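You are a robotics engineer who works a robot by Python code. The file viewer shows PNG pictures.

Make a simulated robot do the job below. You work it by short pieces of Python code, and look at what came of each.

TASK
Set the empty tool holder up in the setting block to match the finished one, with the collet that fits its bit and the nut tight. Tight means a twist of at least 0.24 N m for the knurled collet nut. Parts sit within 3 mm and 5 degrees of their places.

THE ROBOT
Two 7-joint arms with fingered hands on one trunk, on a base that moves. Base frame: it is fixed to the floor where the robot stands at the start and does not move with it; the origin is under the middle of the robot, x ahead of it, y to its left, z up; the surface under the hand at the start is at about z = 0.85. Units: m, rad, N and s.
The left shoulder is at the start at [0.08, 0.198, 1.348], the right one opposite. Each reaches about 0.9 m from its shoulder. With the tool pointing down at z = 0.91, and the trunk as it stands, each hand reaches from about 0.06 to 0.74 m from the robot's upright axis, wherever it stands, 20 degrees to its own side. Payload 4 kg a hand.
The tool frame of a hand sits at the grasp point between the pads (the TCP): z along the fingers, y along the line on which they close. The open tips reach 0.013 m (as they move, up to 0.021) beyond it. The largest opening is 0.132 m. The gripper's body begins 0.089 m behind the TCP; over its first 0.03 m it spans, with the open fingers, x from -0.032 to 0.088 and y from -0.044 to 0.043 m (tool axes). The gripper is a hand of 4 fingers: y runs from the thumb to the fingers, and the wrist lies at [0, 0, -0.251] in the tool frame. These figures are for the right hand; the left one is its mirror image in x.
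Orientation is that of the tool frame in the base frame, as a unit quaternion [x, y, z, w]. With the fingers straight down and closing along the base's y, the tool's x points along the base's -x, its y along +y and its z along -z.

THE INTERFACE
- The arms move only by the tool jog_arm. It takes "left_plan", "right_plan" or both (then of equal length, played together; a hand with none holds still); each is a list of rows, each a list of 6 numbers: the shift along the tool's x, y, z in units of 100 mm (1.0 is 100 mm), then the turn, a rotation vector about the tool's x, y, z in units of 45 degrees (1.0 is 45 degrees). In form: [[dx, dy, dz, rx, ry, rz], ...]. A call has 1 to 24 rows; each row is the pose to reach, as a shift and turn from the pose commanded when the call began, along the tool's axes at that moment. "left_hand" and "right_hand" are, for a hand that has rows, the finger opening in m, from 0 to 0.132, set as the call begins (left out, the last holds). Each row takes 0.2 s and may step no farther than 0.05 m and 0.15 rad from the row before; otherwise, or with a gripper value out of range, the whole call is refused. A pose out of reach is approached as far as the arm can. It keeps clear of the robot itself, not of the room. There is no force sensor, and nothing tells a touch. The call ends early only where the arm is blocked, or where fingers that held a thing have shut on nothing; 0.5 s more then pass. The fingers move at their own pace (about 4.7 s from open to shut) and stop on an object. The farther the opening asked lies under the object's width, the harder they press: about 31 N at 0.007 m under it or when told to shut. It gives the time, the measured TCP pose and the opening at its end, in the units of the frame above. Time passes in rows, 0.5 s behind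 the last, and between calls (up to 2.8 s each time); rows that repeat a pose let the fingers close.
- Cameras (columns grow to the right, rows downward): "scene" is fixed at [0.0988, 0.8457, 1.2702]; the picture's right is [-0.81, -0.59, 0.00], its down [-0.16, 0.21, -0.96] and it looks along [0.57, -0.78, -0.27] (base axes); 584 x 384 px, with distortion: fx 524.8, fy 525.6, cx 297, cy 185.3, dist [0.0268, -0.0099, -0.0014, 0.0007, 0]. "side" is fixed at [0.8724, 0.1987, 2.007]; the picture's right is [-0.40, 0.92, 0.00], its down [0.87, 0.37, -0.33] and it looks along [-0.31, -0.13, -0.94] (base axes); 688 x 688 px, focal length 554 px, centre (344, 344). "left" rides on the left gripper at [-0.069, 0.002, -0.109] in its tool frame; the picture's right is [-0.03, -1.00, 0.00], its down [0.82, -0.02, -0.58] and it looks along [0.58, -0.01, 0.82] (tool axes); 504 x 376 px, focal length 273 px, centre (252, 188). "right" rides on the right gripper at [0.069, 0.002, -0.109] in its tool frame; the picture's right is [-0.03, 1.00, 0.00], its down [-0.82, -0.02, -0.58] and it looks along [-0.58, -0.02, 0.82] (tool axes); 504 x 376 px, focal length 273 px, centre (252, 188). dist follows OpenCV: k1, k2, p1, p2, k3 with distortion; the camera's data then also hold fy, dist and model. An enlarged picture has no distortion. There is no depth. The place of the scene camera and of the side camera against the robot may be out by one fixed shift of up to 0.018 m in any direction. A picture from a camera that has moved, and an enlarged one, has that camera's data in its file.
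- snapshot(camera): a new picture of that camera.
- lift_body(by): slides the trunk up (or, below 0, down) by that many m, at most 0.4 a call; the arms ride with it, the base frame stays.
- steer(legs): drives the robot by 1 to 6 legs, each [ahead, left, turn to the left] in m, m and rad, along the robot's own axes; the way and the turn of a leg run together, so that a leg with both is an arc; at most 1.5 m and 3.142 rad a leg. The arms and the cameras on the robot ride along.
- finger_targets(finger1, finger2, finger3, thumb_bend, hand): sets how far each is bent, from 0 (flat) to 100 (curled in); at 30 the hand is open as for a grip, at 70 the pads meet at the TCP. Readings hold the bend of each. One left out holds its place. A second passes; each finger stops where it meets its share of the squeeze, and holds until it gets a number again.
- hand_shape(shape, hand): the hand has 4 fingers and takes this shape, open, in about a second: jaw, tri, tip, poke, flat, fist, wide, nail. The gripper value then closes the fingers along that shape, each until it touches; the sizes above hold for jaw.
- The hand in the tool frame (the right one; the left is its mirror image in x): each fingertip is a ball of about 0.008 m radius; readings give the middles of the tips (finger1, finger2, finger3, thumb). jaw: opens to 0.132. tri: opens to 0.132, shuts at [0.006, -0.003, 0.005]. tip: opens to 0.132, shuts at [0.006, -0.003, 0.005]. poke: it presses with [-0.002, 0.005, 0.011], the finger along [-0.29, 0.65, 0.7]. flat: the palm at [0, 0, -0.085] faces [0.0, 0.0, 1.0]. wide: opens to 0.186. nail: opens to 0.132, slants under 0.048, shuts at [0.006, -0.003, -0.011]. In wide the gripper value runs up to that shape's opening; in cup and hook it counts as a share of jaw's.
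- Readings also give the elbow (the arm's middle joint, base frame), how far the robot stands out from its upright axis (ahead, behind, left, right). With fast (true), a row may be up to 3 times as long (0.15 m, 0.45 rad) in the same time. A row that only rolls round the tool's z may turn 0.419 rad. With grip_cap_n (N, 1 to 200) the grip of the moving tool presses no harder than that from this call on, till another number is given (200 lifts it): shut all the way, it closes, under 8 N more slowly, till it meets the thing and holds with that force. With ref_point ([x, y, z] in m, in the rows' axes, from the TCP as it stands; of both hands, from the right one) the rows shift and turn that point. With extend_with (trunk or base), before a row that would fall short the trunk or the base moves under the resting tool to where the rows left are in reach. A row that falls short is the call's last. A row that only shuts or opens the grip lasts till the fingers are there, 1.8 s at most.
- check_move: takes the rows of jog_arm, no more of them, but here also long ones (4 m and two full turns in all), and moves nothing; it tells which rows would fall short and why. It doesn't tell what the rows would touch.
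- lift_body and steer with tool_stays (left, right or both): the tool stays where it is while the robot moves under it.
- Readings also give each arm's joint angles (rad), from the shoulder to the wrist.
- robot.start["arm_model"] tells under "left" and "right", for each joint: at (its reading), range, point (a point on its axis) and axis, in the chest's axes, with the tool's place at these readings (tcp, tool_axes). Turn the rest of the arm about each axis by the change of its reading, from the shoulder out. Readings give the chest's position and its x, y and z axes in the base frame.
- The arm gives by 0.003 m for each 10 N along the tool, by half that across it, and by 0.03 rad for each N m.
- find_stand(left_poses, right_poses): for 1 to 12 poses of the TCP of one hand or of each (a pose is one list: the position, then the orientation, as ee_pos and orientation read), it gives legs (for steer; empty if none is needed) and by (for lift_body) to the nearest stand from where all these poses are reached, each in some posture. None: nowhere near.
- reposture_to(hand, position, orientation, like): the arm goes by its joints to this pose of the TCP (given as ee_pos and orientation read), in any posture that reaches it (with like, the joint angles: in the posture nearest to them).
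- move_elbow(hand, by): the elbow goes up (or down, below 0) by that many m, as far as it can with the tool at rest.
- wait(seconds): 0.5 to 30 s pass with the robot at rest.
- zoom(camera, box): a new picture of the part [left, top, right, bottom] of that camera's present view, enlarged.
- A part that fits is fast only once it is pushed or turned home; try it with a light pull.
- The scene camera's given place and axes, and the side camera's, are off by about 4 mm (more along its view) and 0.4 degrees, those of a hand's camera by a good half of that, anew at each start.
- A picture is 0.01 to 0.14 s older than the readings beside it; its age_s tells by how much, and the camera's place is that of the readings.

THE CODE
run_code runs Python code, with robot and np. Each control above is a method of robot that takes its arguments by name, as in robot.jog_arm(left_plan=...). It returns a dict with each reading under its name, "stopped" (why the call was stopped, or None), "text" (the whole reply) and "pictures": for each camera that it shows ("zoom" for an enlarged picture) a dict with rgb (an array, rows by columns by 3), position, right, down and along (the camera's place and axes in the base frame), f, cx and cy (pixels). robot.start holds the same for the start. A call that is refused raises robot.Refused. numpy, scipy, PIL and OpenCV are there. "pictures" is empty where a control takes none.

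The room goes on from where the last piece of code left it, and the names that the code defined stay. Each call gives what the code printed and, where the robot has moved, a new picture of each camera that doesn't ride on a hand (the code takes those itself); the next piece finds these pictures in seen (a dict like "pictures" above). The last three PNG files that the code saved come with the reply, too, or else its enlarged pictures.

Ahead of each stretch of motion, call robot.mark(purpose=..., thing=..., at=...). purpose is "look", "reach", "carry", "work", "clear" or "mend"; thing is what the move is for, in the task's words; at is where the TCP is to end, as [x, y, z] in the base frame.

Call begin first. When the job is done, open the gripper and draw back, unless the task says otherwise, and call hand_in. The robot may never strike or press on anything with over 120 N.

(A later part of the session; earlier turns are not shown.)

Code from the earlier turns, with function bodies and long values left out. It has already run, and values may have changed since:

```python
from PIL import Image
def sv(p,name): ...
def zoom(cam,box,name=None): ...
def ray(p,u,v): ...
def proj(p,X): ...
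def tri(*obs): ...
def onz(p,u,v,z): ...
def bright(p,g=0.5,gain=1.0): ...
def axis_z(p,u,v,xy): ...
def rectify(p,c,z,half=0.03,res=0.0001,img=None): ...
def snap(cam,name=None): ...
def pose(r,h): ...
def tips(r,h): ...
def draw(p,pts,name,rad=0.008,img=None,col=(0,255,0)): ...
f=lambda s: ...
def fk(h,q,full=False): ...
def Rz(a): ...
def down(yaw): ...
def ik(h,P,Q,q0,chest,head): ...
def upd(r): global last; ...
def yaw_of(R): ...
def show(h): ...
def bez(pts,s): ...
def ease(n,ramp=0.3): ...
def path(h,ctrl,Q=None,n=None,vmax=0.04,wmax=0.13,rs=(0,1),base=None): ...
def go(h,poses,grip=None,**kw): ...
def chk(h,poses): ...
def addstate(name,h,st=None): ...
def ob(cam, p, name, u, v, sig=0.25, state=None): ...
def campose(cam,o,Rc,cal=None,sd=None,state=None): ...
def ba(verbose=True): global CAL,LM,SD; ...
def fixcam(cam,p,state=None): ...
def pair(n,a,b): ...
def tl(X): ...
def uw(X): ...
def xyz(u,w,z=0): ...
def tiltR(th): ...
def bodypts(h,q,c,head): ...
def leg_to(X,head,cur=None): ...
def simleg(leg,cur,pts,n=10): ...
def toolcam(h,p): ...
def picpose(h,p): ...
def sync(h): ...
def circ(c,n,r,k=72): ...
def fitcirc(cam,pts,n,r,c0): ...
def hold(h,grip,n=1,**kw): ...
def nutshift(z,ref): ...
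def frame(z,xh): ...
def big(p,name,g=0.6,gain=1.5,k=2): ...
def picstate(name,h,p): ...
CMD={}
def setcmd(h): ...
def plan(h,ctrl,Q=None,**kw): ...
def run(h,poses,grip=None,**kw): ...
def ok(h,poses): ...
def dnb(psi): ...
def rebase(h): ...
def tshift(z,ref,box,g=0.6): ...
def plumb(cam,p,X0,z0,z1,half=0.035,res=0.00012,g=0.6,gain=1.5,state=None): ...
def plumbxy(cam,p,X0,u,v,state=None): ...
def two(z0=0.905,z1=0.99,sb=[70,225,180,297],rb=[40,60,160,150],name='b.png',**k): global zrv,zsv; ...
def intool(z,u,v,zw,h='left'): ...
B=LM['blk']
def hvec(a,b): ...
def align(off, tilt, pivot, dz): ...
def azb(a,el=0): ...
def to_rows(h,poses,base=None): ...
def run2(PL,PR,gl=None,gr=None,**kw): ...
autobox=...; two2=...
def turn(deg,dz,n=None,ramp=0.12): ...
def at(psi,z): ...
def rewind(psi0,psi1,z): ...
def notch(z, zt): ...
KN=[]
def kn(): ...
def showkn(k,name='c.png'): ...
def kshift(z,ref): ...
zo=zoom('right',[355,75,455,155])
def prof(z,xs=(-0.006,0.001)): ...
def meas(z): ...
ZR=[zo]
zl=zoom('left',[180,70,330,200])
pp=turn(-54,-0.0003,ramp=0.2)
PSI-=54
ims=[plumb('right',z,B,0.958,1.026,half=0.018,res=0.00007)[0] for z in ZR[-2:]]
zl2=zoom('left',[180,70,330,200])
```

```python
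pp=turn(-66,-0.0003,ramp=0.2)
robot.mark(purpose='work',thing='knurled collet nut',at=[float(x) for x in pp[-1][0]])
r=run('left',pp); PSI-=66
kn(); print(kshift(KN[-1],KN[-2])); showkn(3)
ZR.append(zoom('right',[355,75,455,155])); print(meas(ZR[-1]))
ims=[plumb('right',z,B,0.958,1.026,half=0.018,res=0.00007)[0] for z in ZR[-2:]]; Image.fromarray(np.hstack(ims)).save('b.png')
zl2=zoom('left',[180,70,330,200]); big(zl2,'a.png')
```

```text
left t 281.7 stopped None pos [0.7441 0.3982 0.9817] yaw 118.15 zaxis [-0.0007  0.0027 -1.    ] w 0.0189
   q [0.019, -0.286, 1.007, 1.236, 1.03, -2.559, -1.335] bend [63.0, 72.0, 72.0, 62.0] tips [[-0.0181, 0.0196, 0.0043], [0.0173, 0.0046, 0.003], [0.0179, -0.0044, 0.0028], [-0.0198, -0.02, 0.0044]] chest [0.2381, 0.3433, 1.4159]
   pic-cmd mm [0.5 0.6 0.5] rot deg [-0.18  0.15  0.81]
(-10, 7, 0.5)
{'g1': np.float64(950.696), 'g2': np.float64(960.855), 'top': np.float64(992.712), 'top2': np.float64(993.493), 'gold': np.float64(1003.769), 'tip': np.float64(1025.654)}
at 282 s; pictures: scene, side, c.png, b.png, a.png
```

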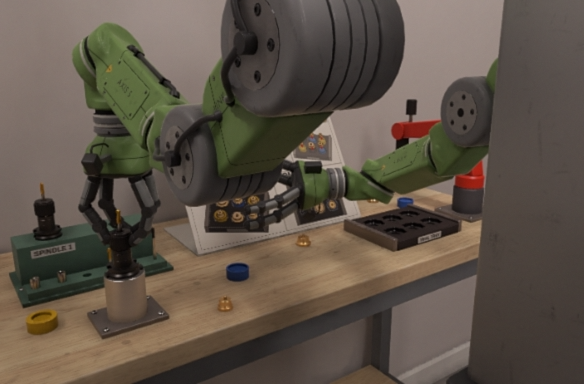

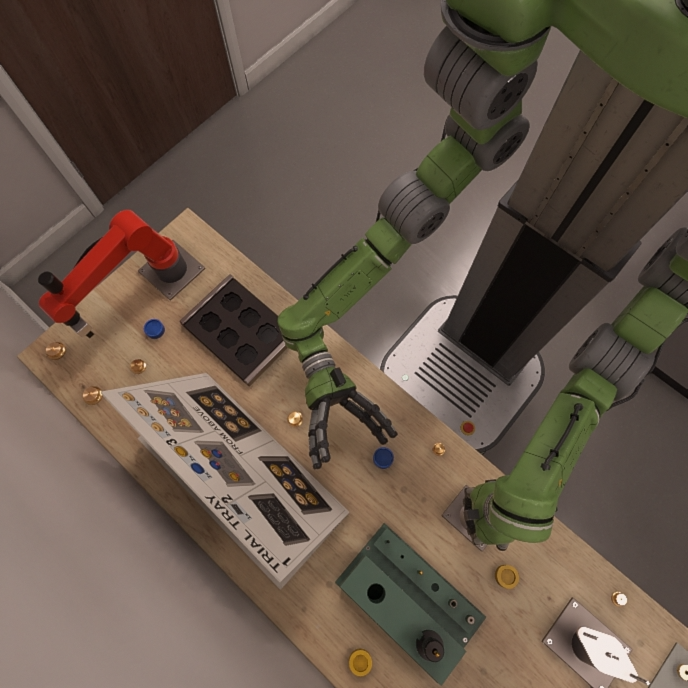

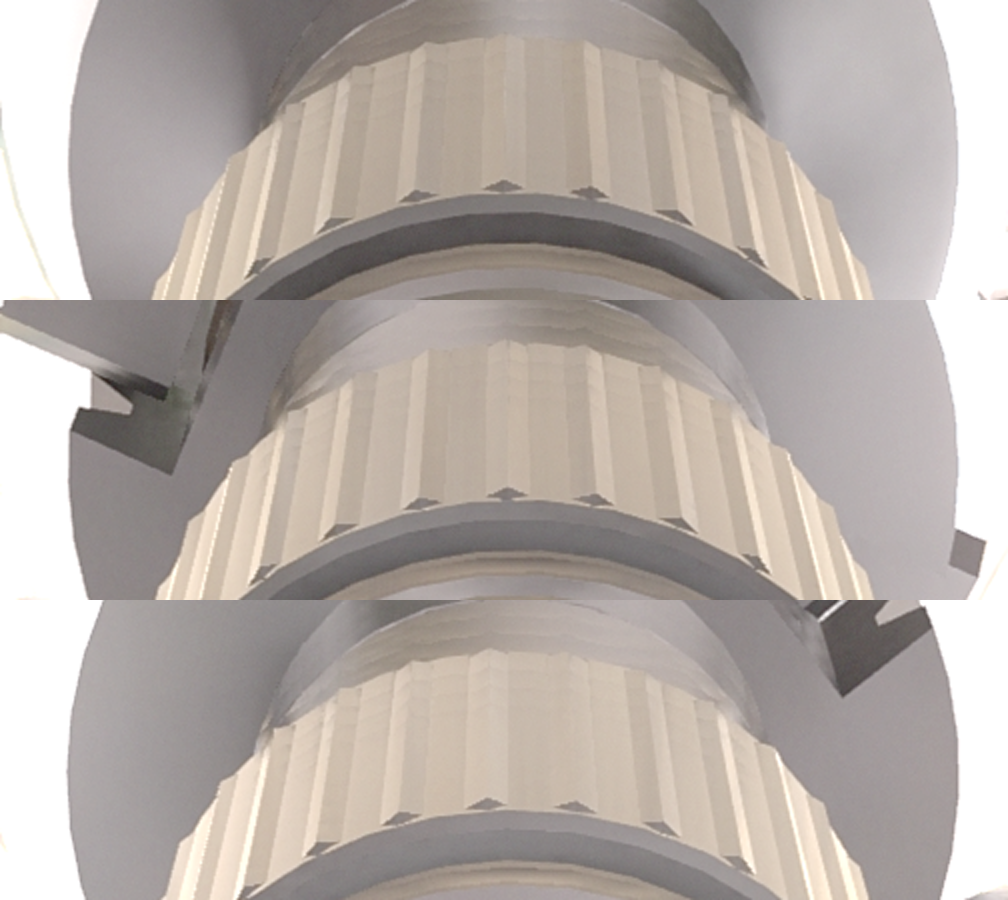

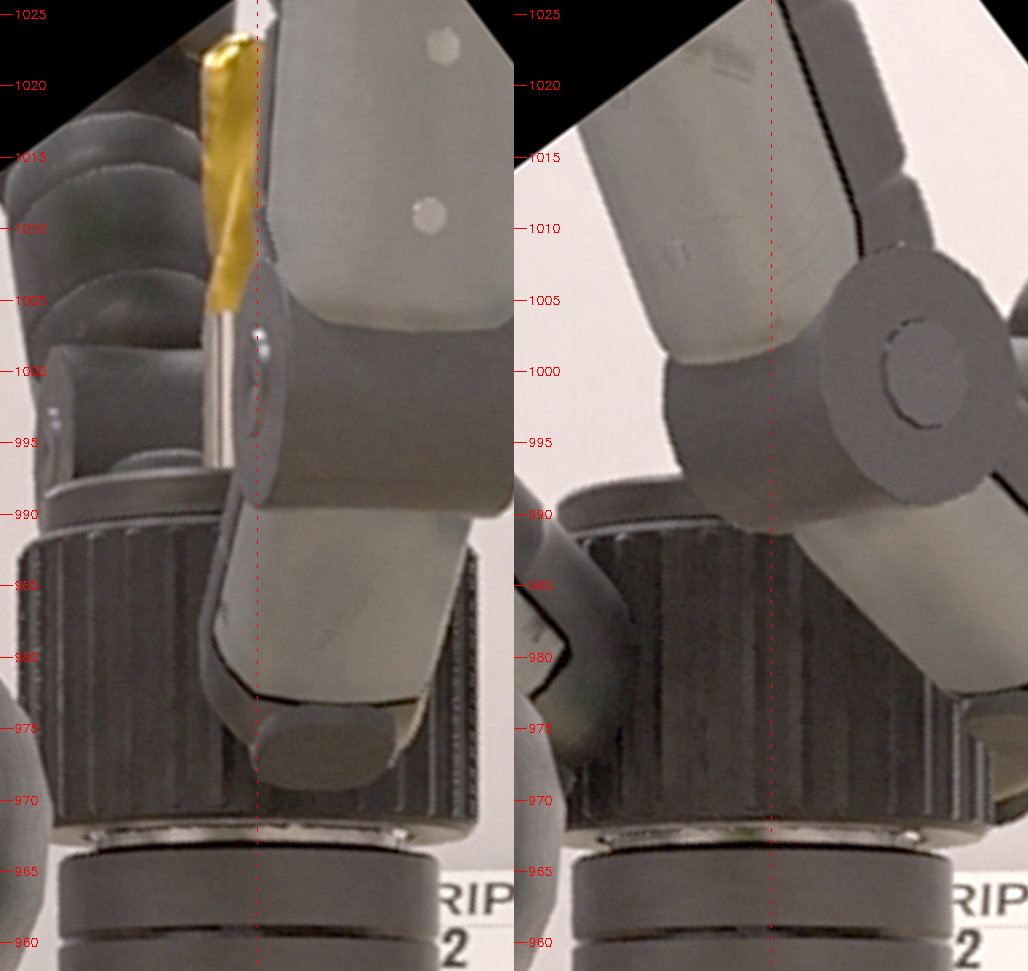

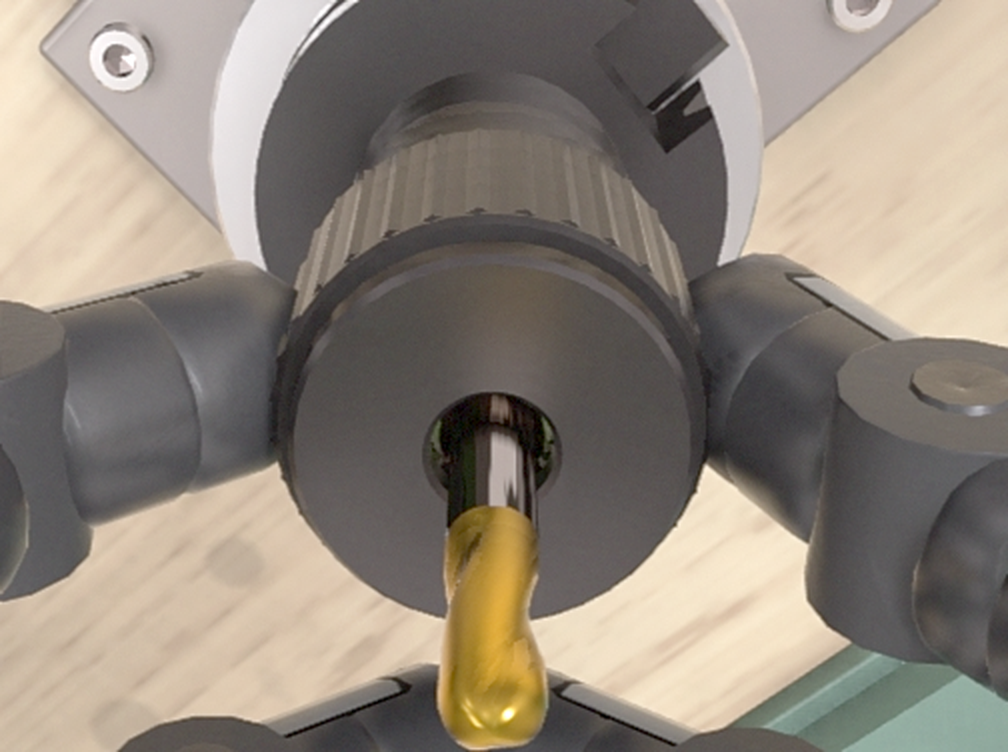

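```python
sb=autobox('scene',0.96,0.995,0.017); print(sb)
ZS=[zoom('scene',sb)]
pp=turn(-17,0,n=5,ramp=0.2)
robot.mark(purpose='work',thing='knurled collet nut',at=[float(x) for x in pp[-1][0]])
r=run('left',pp); PSI-=17
kn(); print(kshift(KN[-1],KN[-2])); showkn(3)
ZR.append(zoom('right',[355,75,455,155])); print(meas(ZR[-1]))
ims=[plumb('right',z,B,0.92,1.0,half=0.025,res=0.0001)[0] for z in ZR[-2:]]; Image.fromarray(np.hstack(ims)).save('b.png')
ZS.append(zoom('scene',sb))
ims=[plumb('scene',z,B,0.958,0.985,half=0.018,res=0.00005,g=0.5,gain=2.0)[0] for z in ZS[-2:]]; Image.fromarray(np.vstack(ims)).save('a.png')
```

```text
[103, 222, 139, 256]
left t 283.0 stopped None pos [0.7393 0.3982 0.9829] yaw 100.87 zaxis [-0.0005  0.0056 -1.    ] w 0.0187
   q [0.01, -0.279, 0.965, 1.285, 1.056, -2.597, -1.597] bend [63.0, 72.0, 72.0, 62.0] tips [[-0.0181, 0.0196, 0.0043], [0.0173, 0.0046, 0.003], [0.0179, -0.0044, 0.0028], [-0.02, -0.0194, 0.0036]] chest [0.2369, 0.344, 1.4169]
   pic-cmd mm [-1.2  2.3  0.6] rot deg [0.21 0.15 0.62]
(-7, 19, 0.24)
{'g1': np.float64(951.477), 'g2': np.float64(961.642), 'top': np.float64(993.705), 'top2': np.float64(992.399), 'gold': np.float64(1005.198), 'tip': np.float64(1024.222)}
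at 283 s; pictures: scene, side, c.png, b.png, a.png
```

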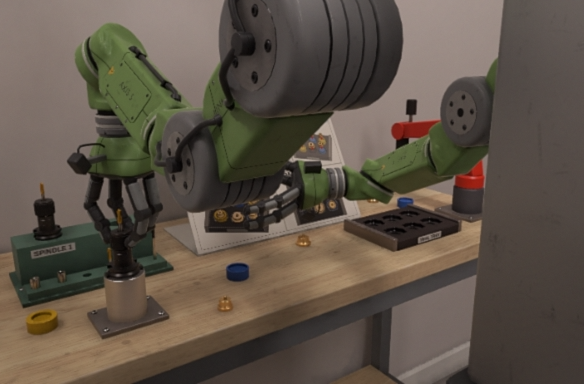

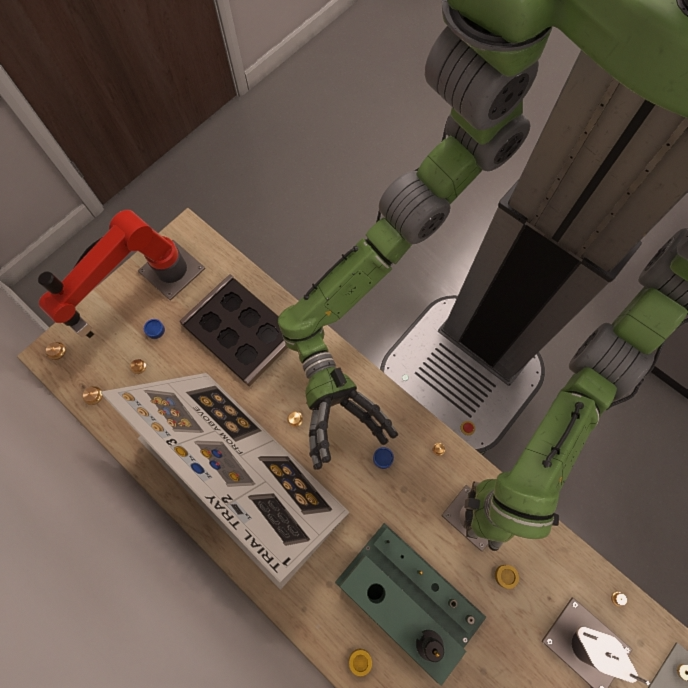

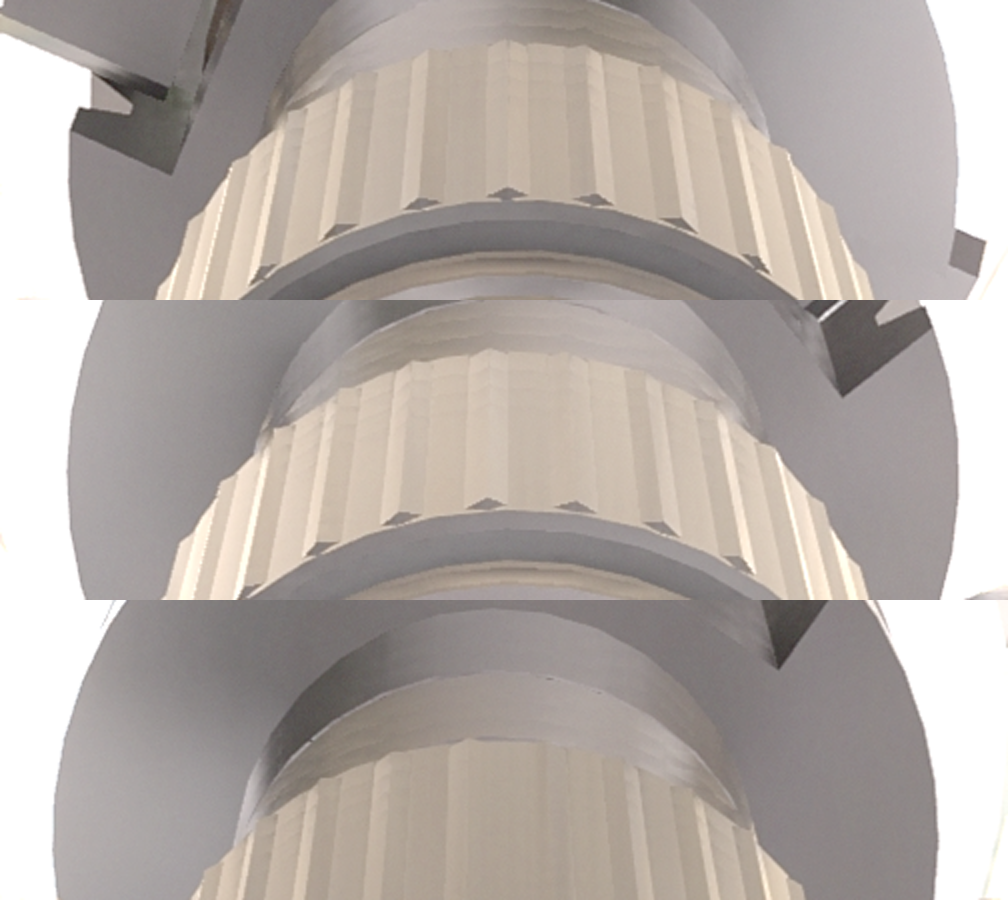

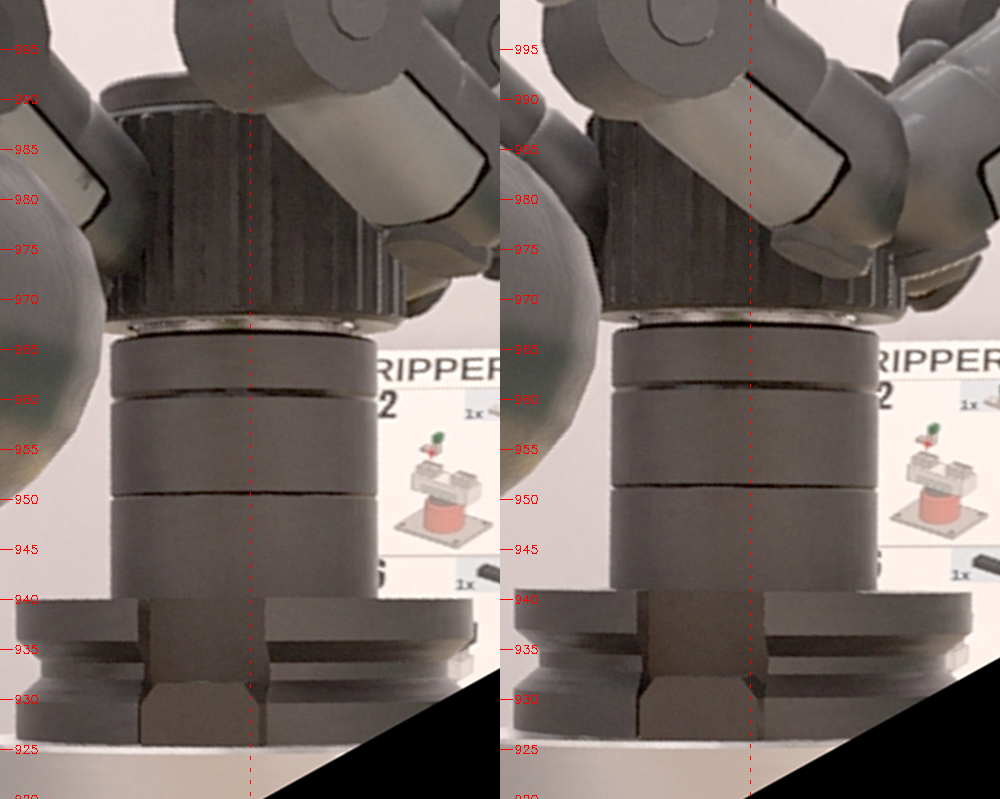

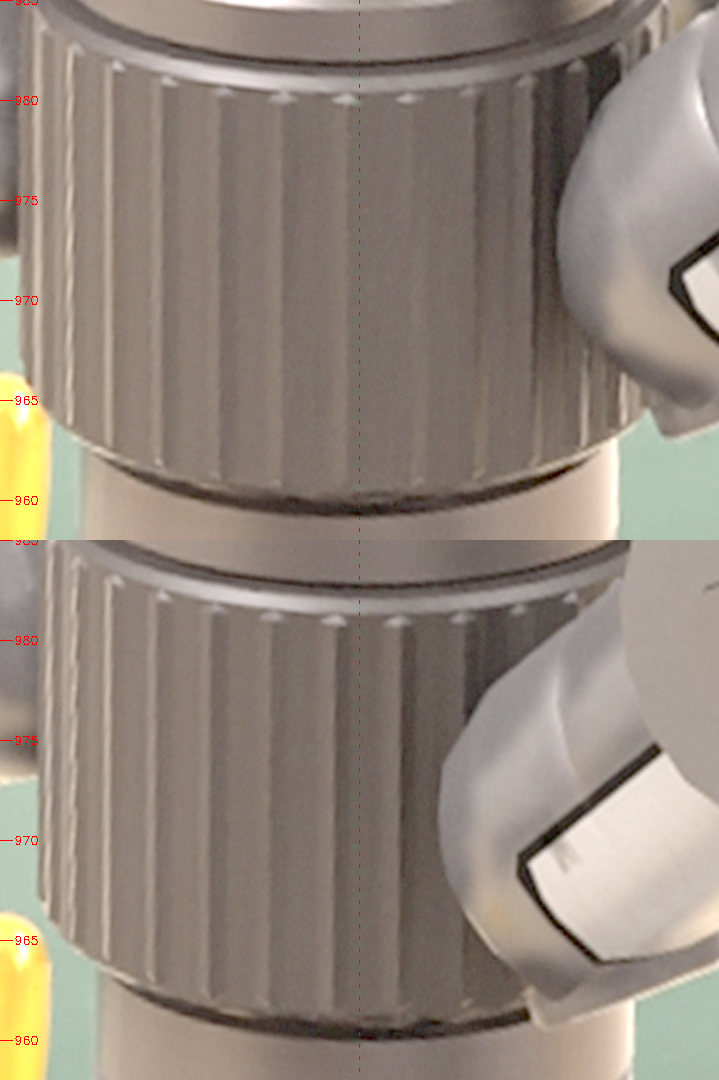

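```python
zl3=zoom('left',[180,70,330,200]); big(zl3,'a.png')
two2(0.92,1.03,half=0.035)
print(picpose('left',snap('left')), CMD['left'])
```

```text
(array([0.7383, 0.3984, 0.9813]), array([[ 0.1912, -0.9816, -0.0027],
       [-0.9816, -0.1912,  0.0037],
       [-0.0042,  0.0019, -1.    ]])) (array([0.7395, 0.3961, 0.9807]), array([[ 0.1805, -0.9836,  0.    ],
       [-0.9836, -0.1805,  0.    ],
       [ 0.    ,  0.    , -1.    ]]))
at 283 s; pictures: a.png, b.png
```

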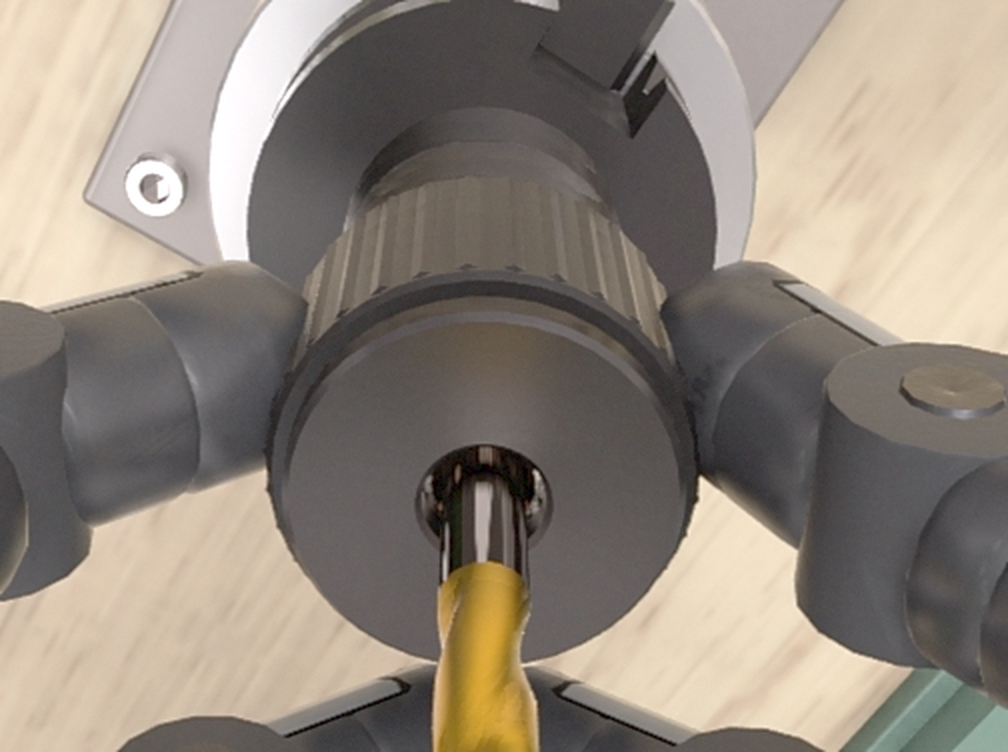

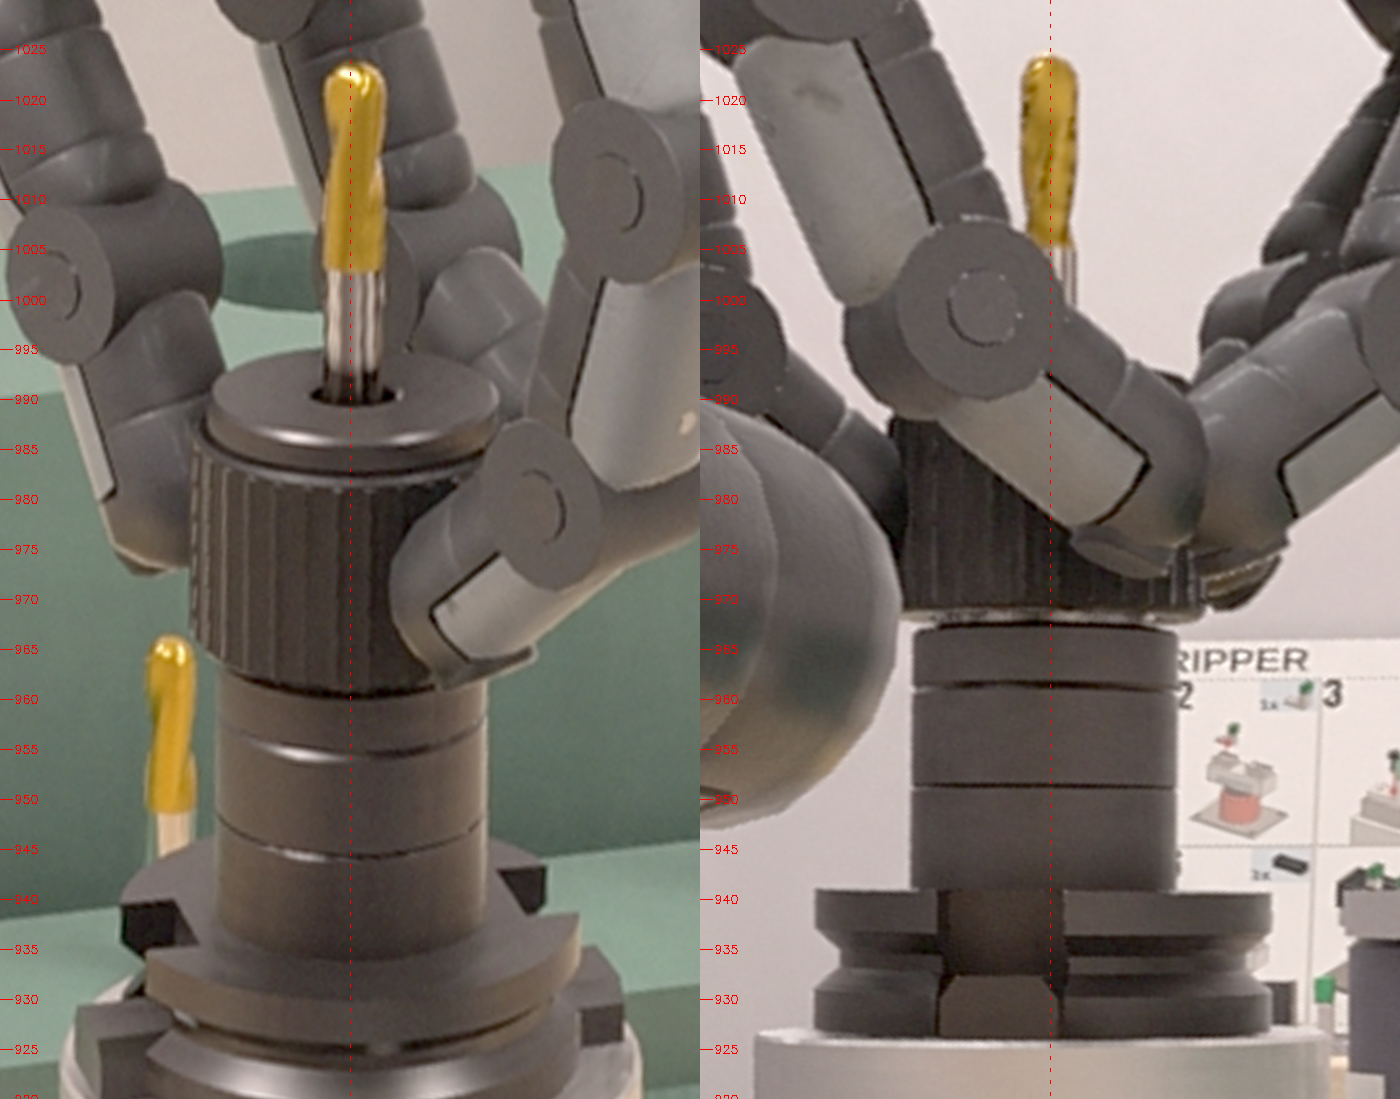

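```python
def tiles():
    T=[]
    for y0 in (0,125,250):
        for x0 in (0,168,336):
            T.append(zoom('left',[x0,y0,x0+168,y0+125]))
    return T
TA=tiles(); pa=snap('left'); big(pa,'a.png')
print({k:v for k,v in TA[0].items() if k!='rgb'}, TA[0]['rgb'].shape)
```

```text
{'position': array([0.7239, 0.4651, 1.0925]), 'right': array([ 0.977 ,  0.2136, -0.0005]), 'down': array([ 0.1754, -0.8009,  0.5724]), 'along': array([ 0.1219, -0.5593, -0.82  ]), 'f': 819.8, 'cx': 756.0, 'cy': 564.0, 'age_s': 0.027} (376, 504, 3)
at 283 s; pictures: a.png
```

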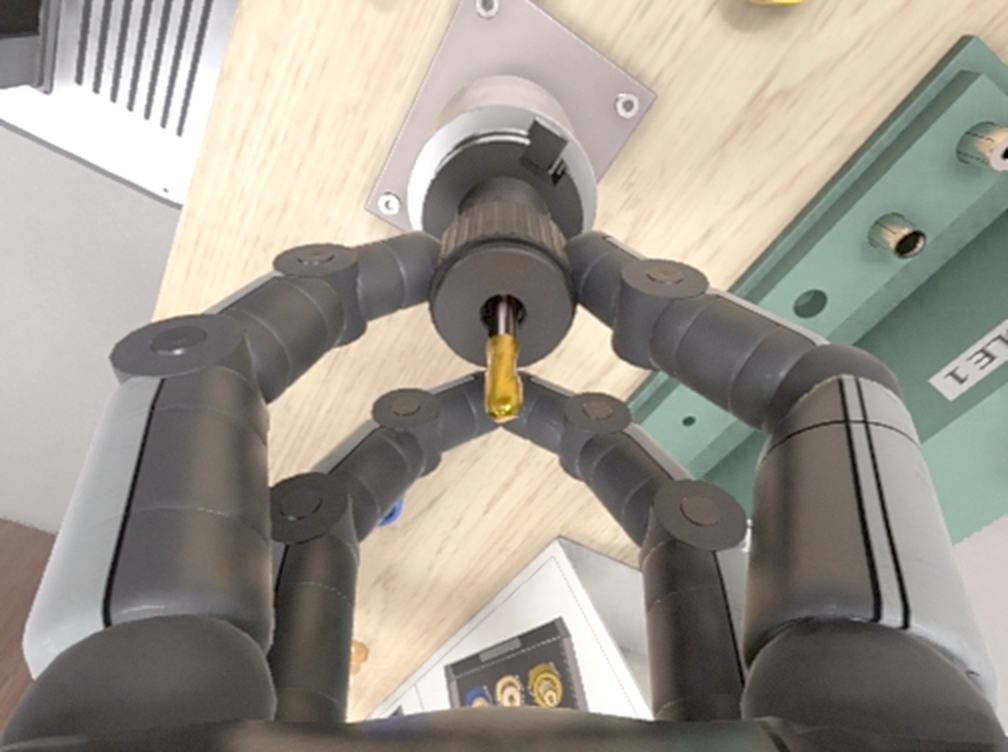

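```python
CA=CMD['left']
pp=turn(-10,0,n=4,ramp=0.2)
pp=[(p+q[:,0]*0.0015*min(1,(i+1)/3),q) for i,(p,q) in enumerate(pp)]
robot.mark(purpose='work',thing='knurled collet nut',at=[float(x) for x in pp[-1][0]])
r=run('left',pp); PSI-=10; rB=r
CB=CMD['left']; TB=tiles()
zl4=zoom('left',[180,70,330,200]); Image.fromarray(np.hstack([bright(z,0.6,1.5) for z in (zl3,zl4)])).resize((1512,564)).save('c.png')
ZS.append(zoom('scene',sb))
ims=[plumb('scene',z,B,0.965,0.985,half=0.018,res=0.00005,g=0.5,gain=2.0)[0] for z in ZS[-3:]]; Image.fromarray(np.vstack(ims)).save('a.png')
two2(0.92,1.03,half=0.035)
```

```text
left t 284.2 stopped None pos [0.7354 0.3978 0.9813] yaw 91.13 zaxis [ 0.0013  0.0099 -0.9999] w 0.0188
   q [0.003, -0.276, 0.944, 1.312, 1.07, -2.621, -1.742] bend [63.0, 72.0, 72.0, 62.0] tips [[-0.0181, 0.0196, 0.0043], [0.0173, 0.0046, 0.003], [0.0179, -0.0044, 0.0028], [-0.0206, -0.0176, 0.0038]] chest [0.2371, 0.3443, 1.4169]
   pic-cmd mm [-0.4  4.9  0.6] rot deg [ 0.53 -0.02  0.86]
at 284 s; pictures: scene, side, c.png, a.png, b.png
```

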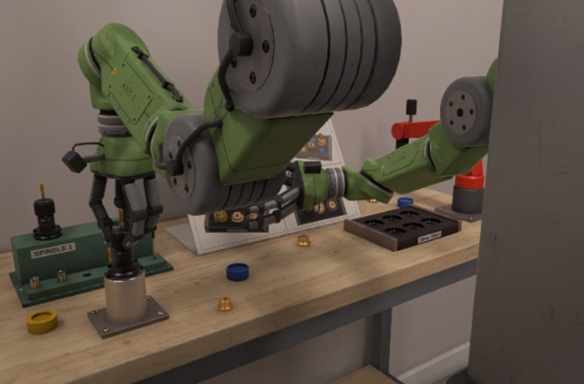

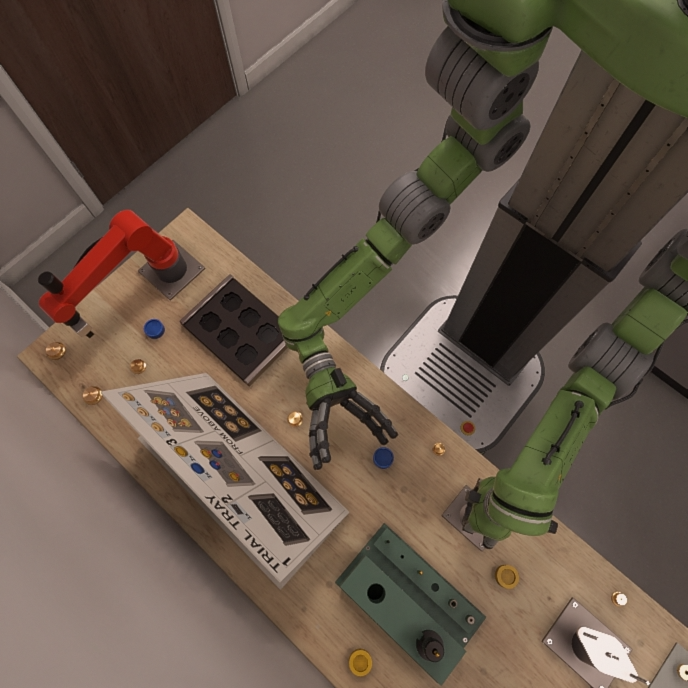

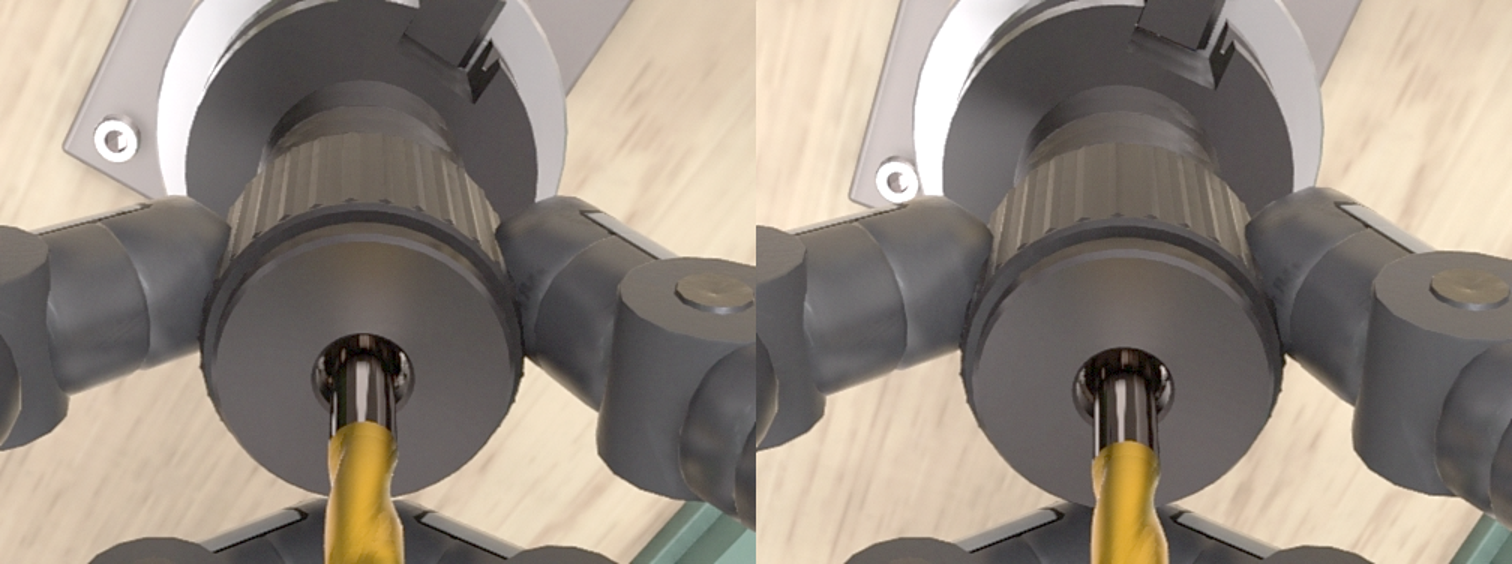

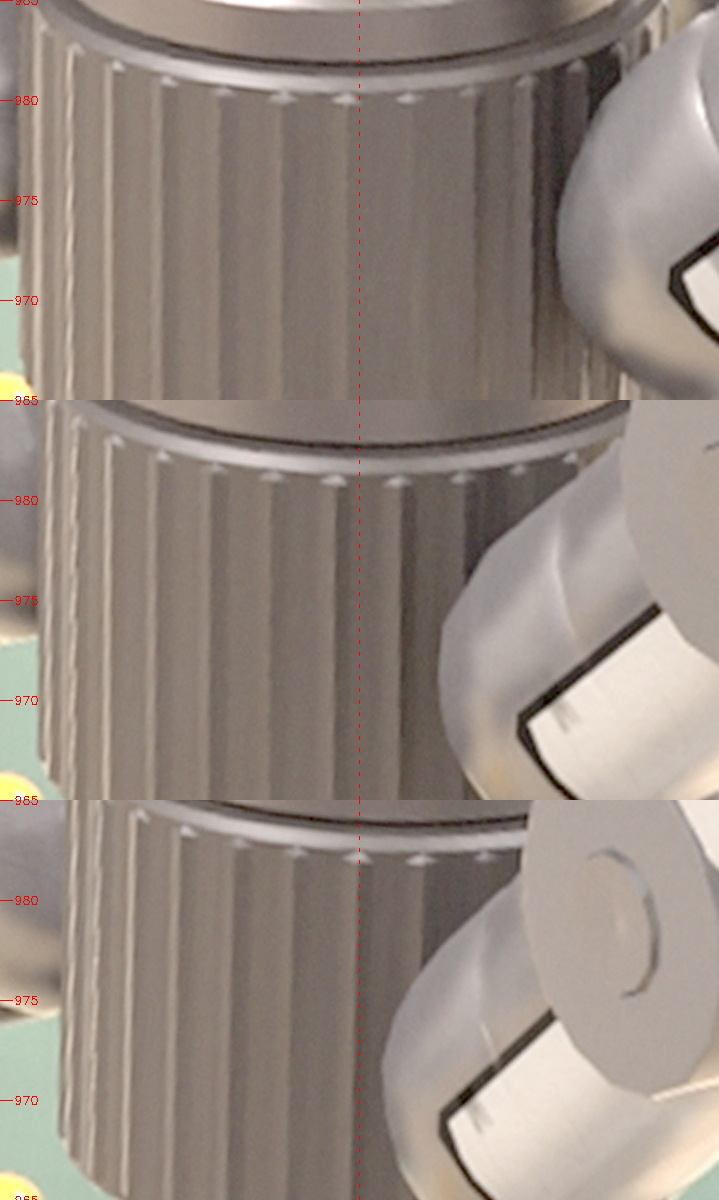

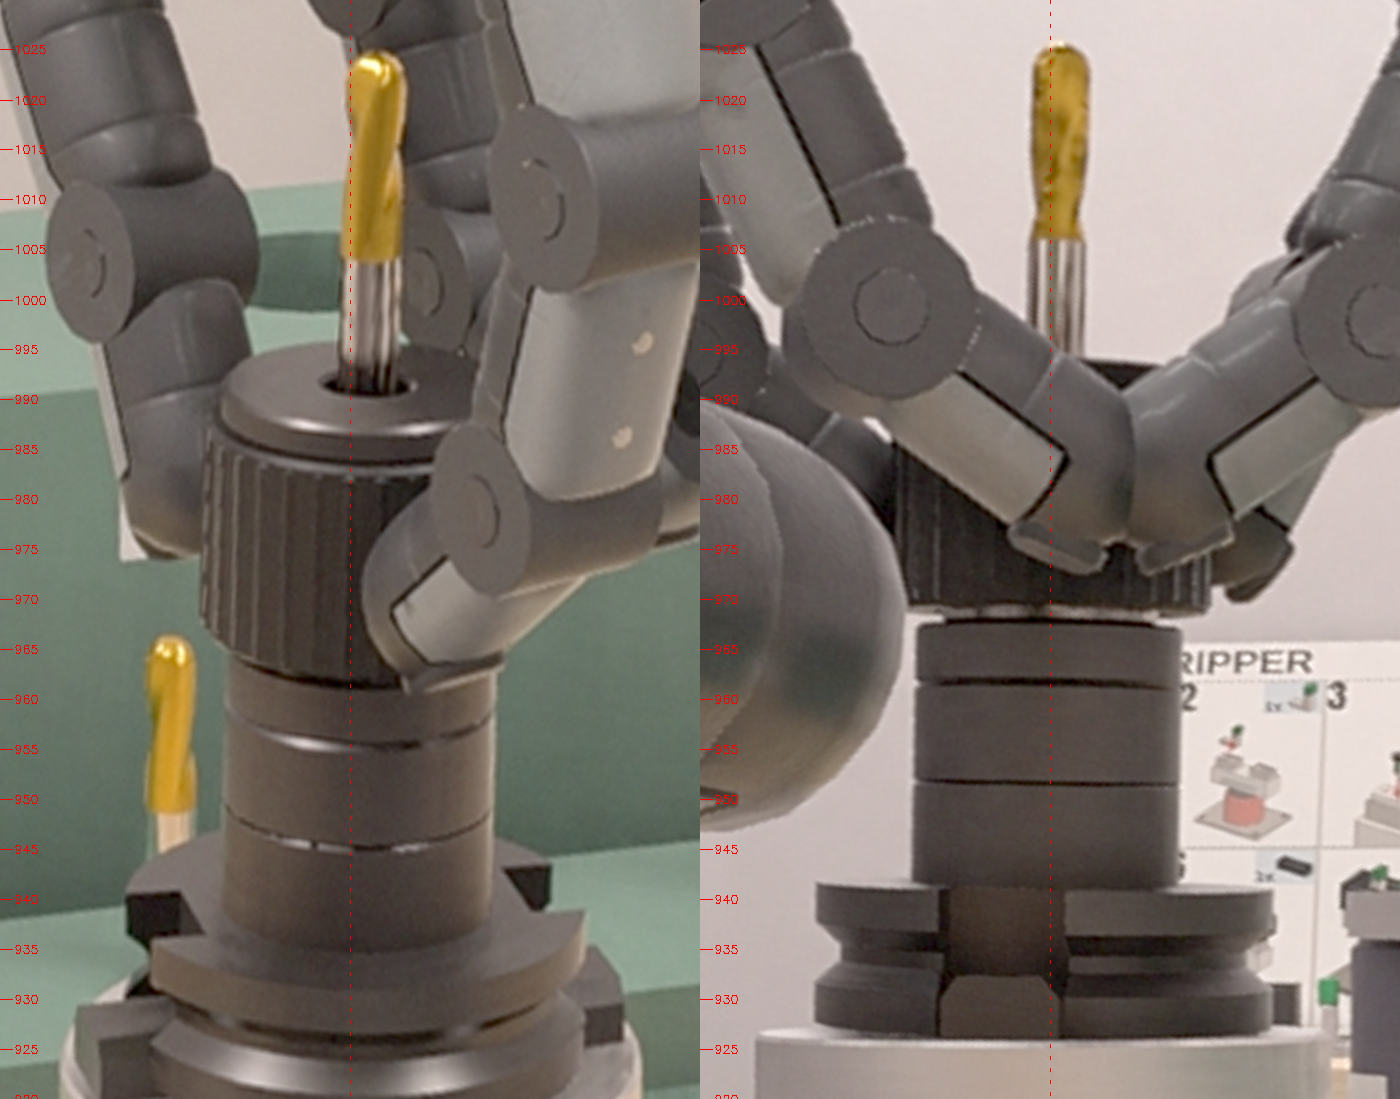

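```python
robot.mark(purpose='clear',thing='knurled collet nut',at=[float(x) for x in CMD['left'][0]])
r=run('left',[CMD['left']]*3,grip=0.046); rC=r
TC=tiles(); big(snap('left'),'c.png')
ZS.append(zoom('scene',sb))
ims=[plumb('scene',z,B,0.965,0.985,half=0.018,res=0.00005,g=0.5,gain=2.0)[0] for z in ZS[-3:]]; Image.fromarray(np.vstack(ims)).save('a.png')
two2(0.92,1.03,half=0.035)
```

```text
left t 285.9 stopped None pos [0.738  0.3948 0.9808] yaw 90.41 zaxis [ 0.0014  0.0042 -1.    ] w 0.047
   q [0.002, -0.276, 0.939, 1.318, 1.073, -2.616, -1.754] bend [56.0, 56.0, 56.0, 56.0] tips [[-0.0175, 0.0314, 0.0045], [0.0185, 0.0309, 0.0046], [0.0182, -0.0309, 0.0045], [-0.0179, -0.0307, 0.0049]] chest [0.2386, 0.3424, 1.4156]
   pic-cmd mm [ 0.3  1.3 -0.9] rot deg [ 0.16 -0.02  0.21]
at 286 s; pictures: scene, side, c.png, a.png, b.png
```

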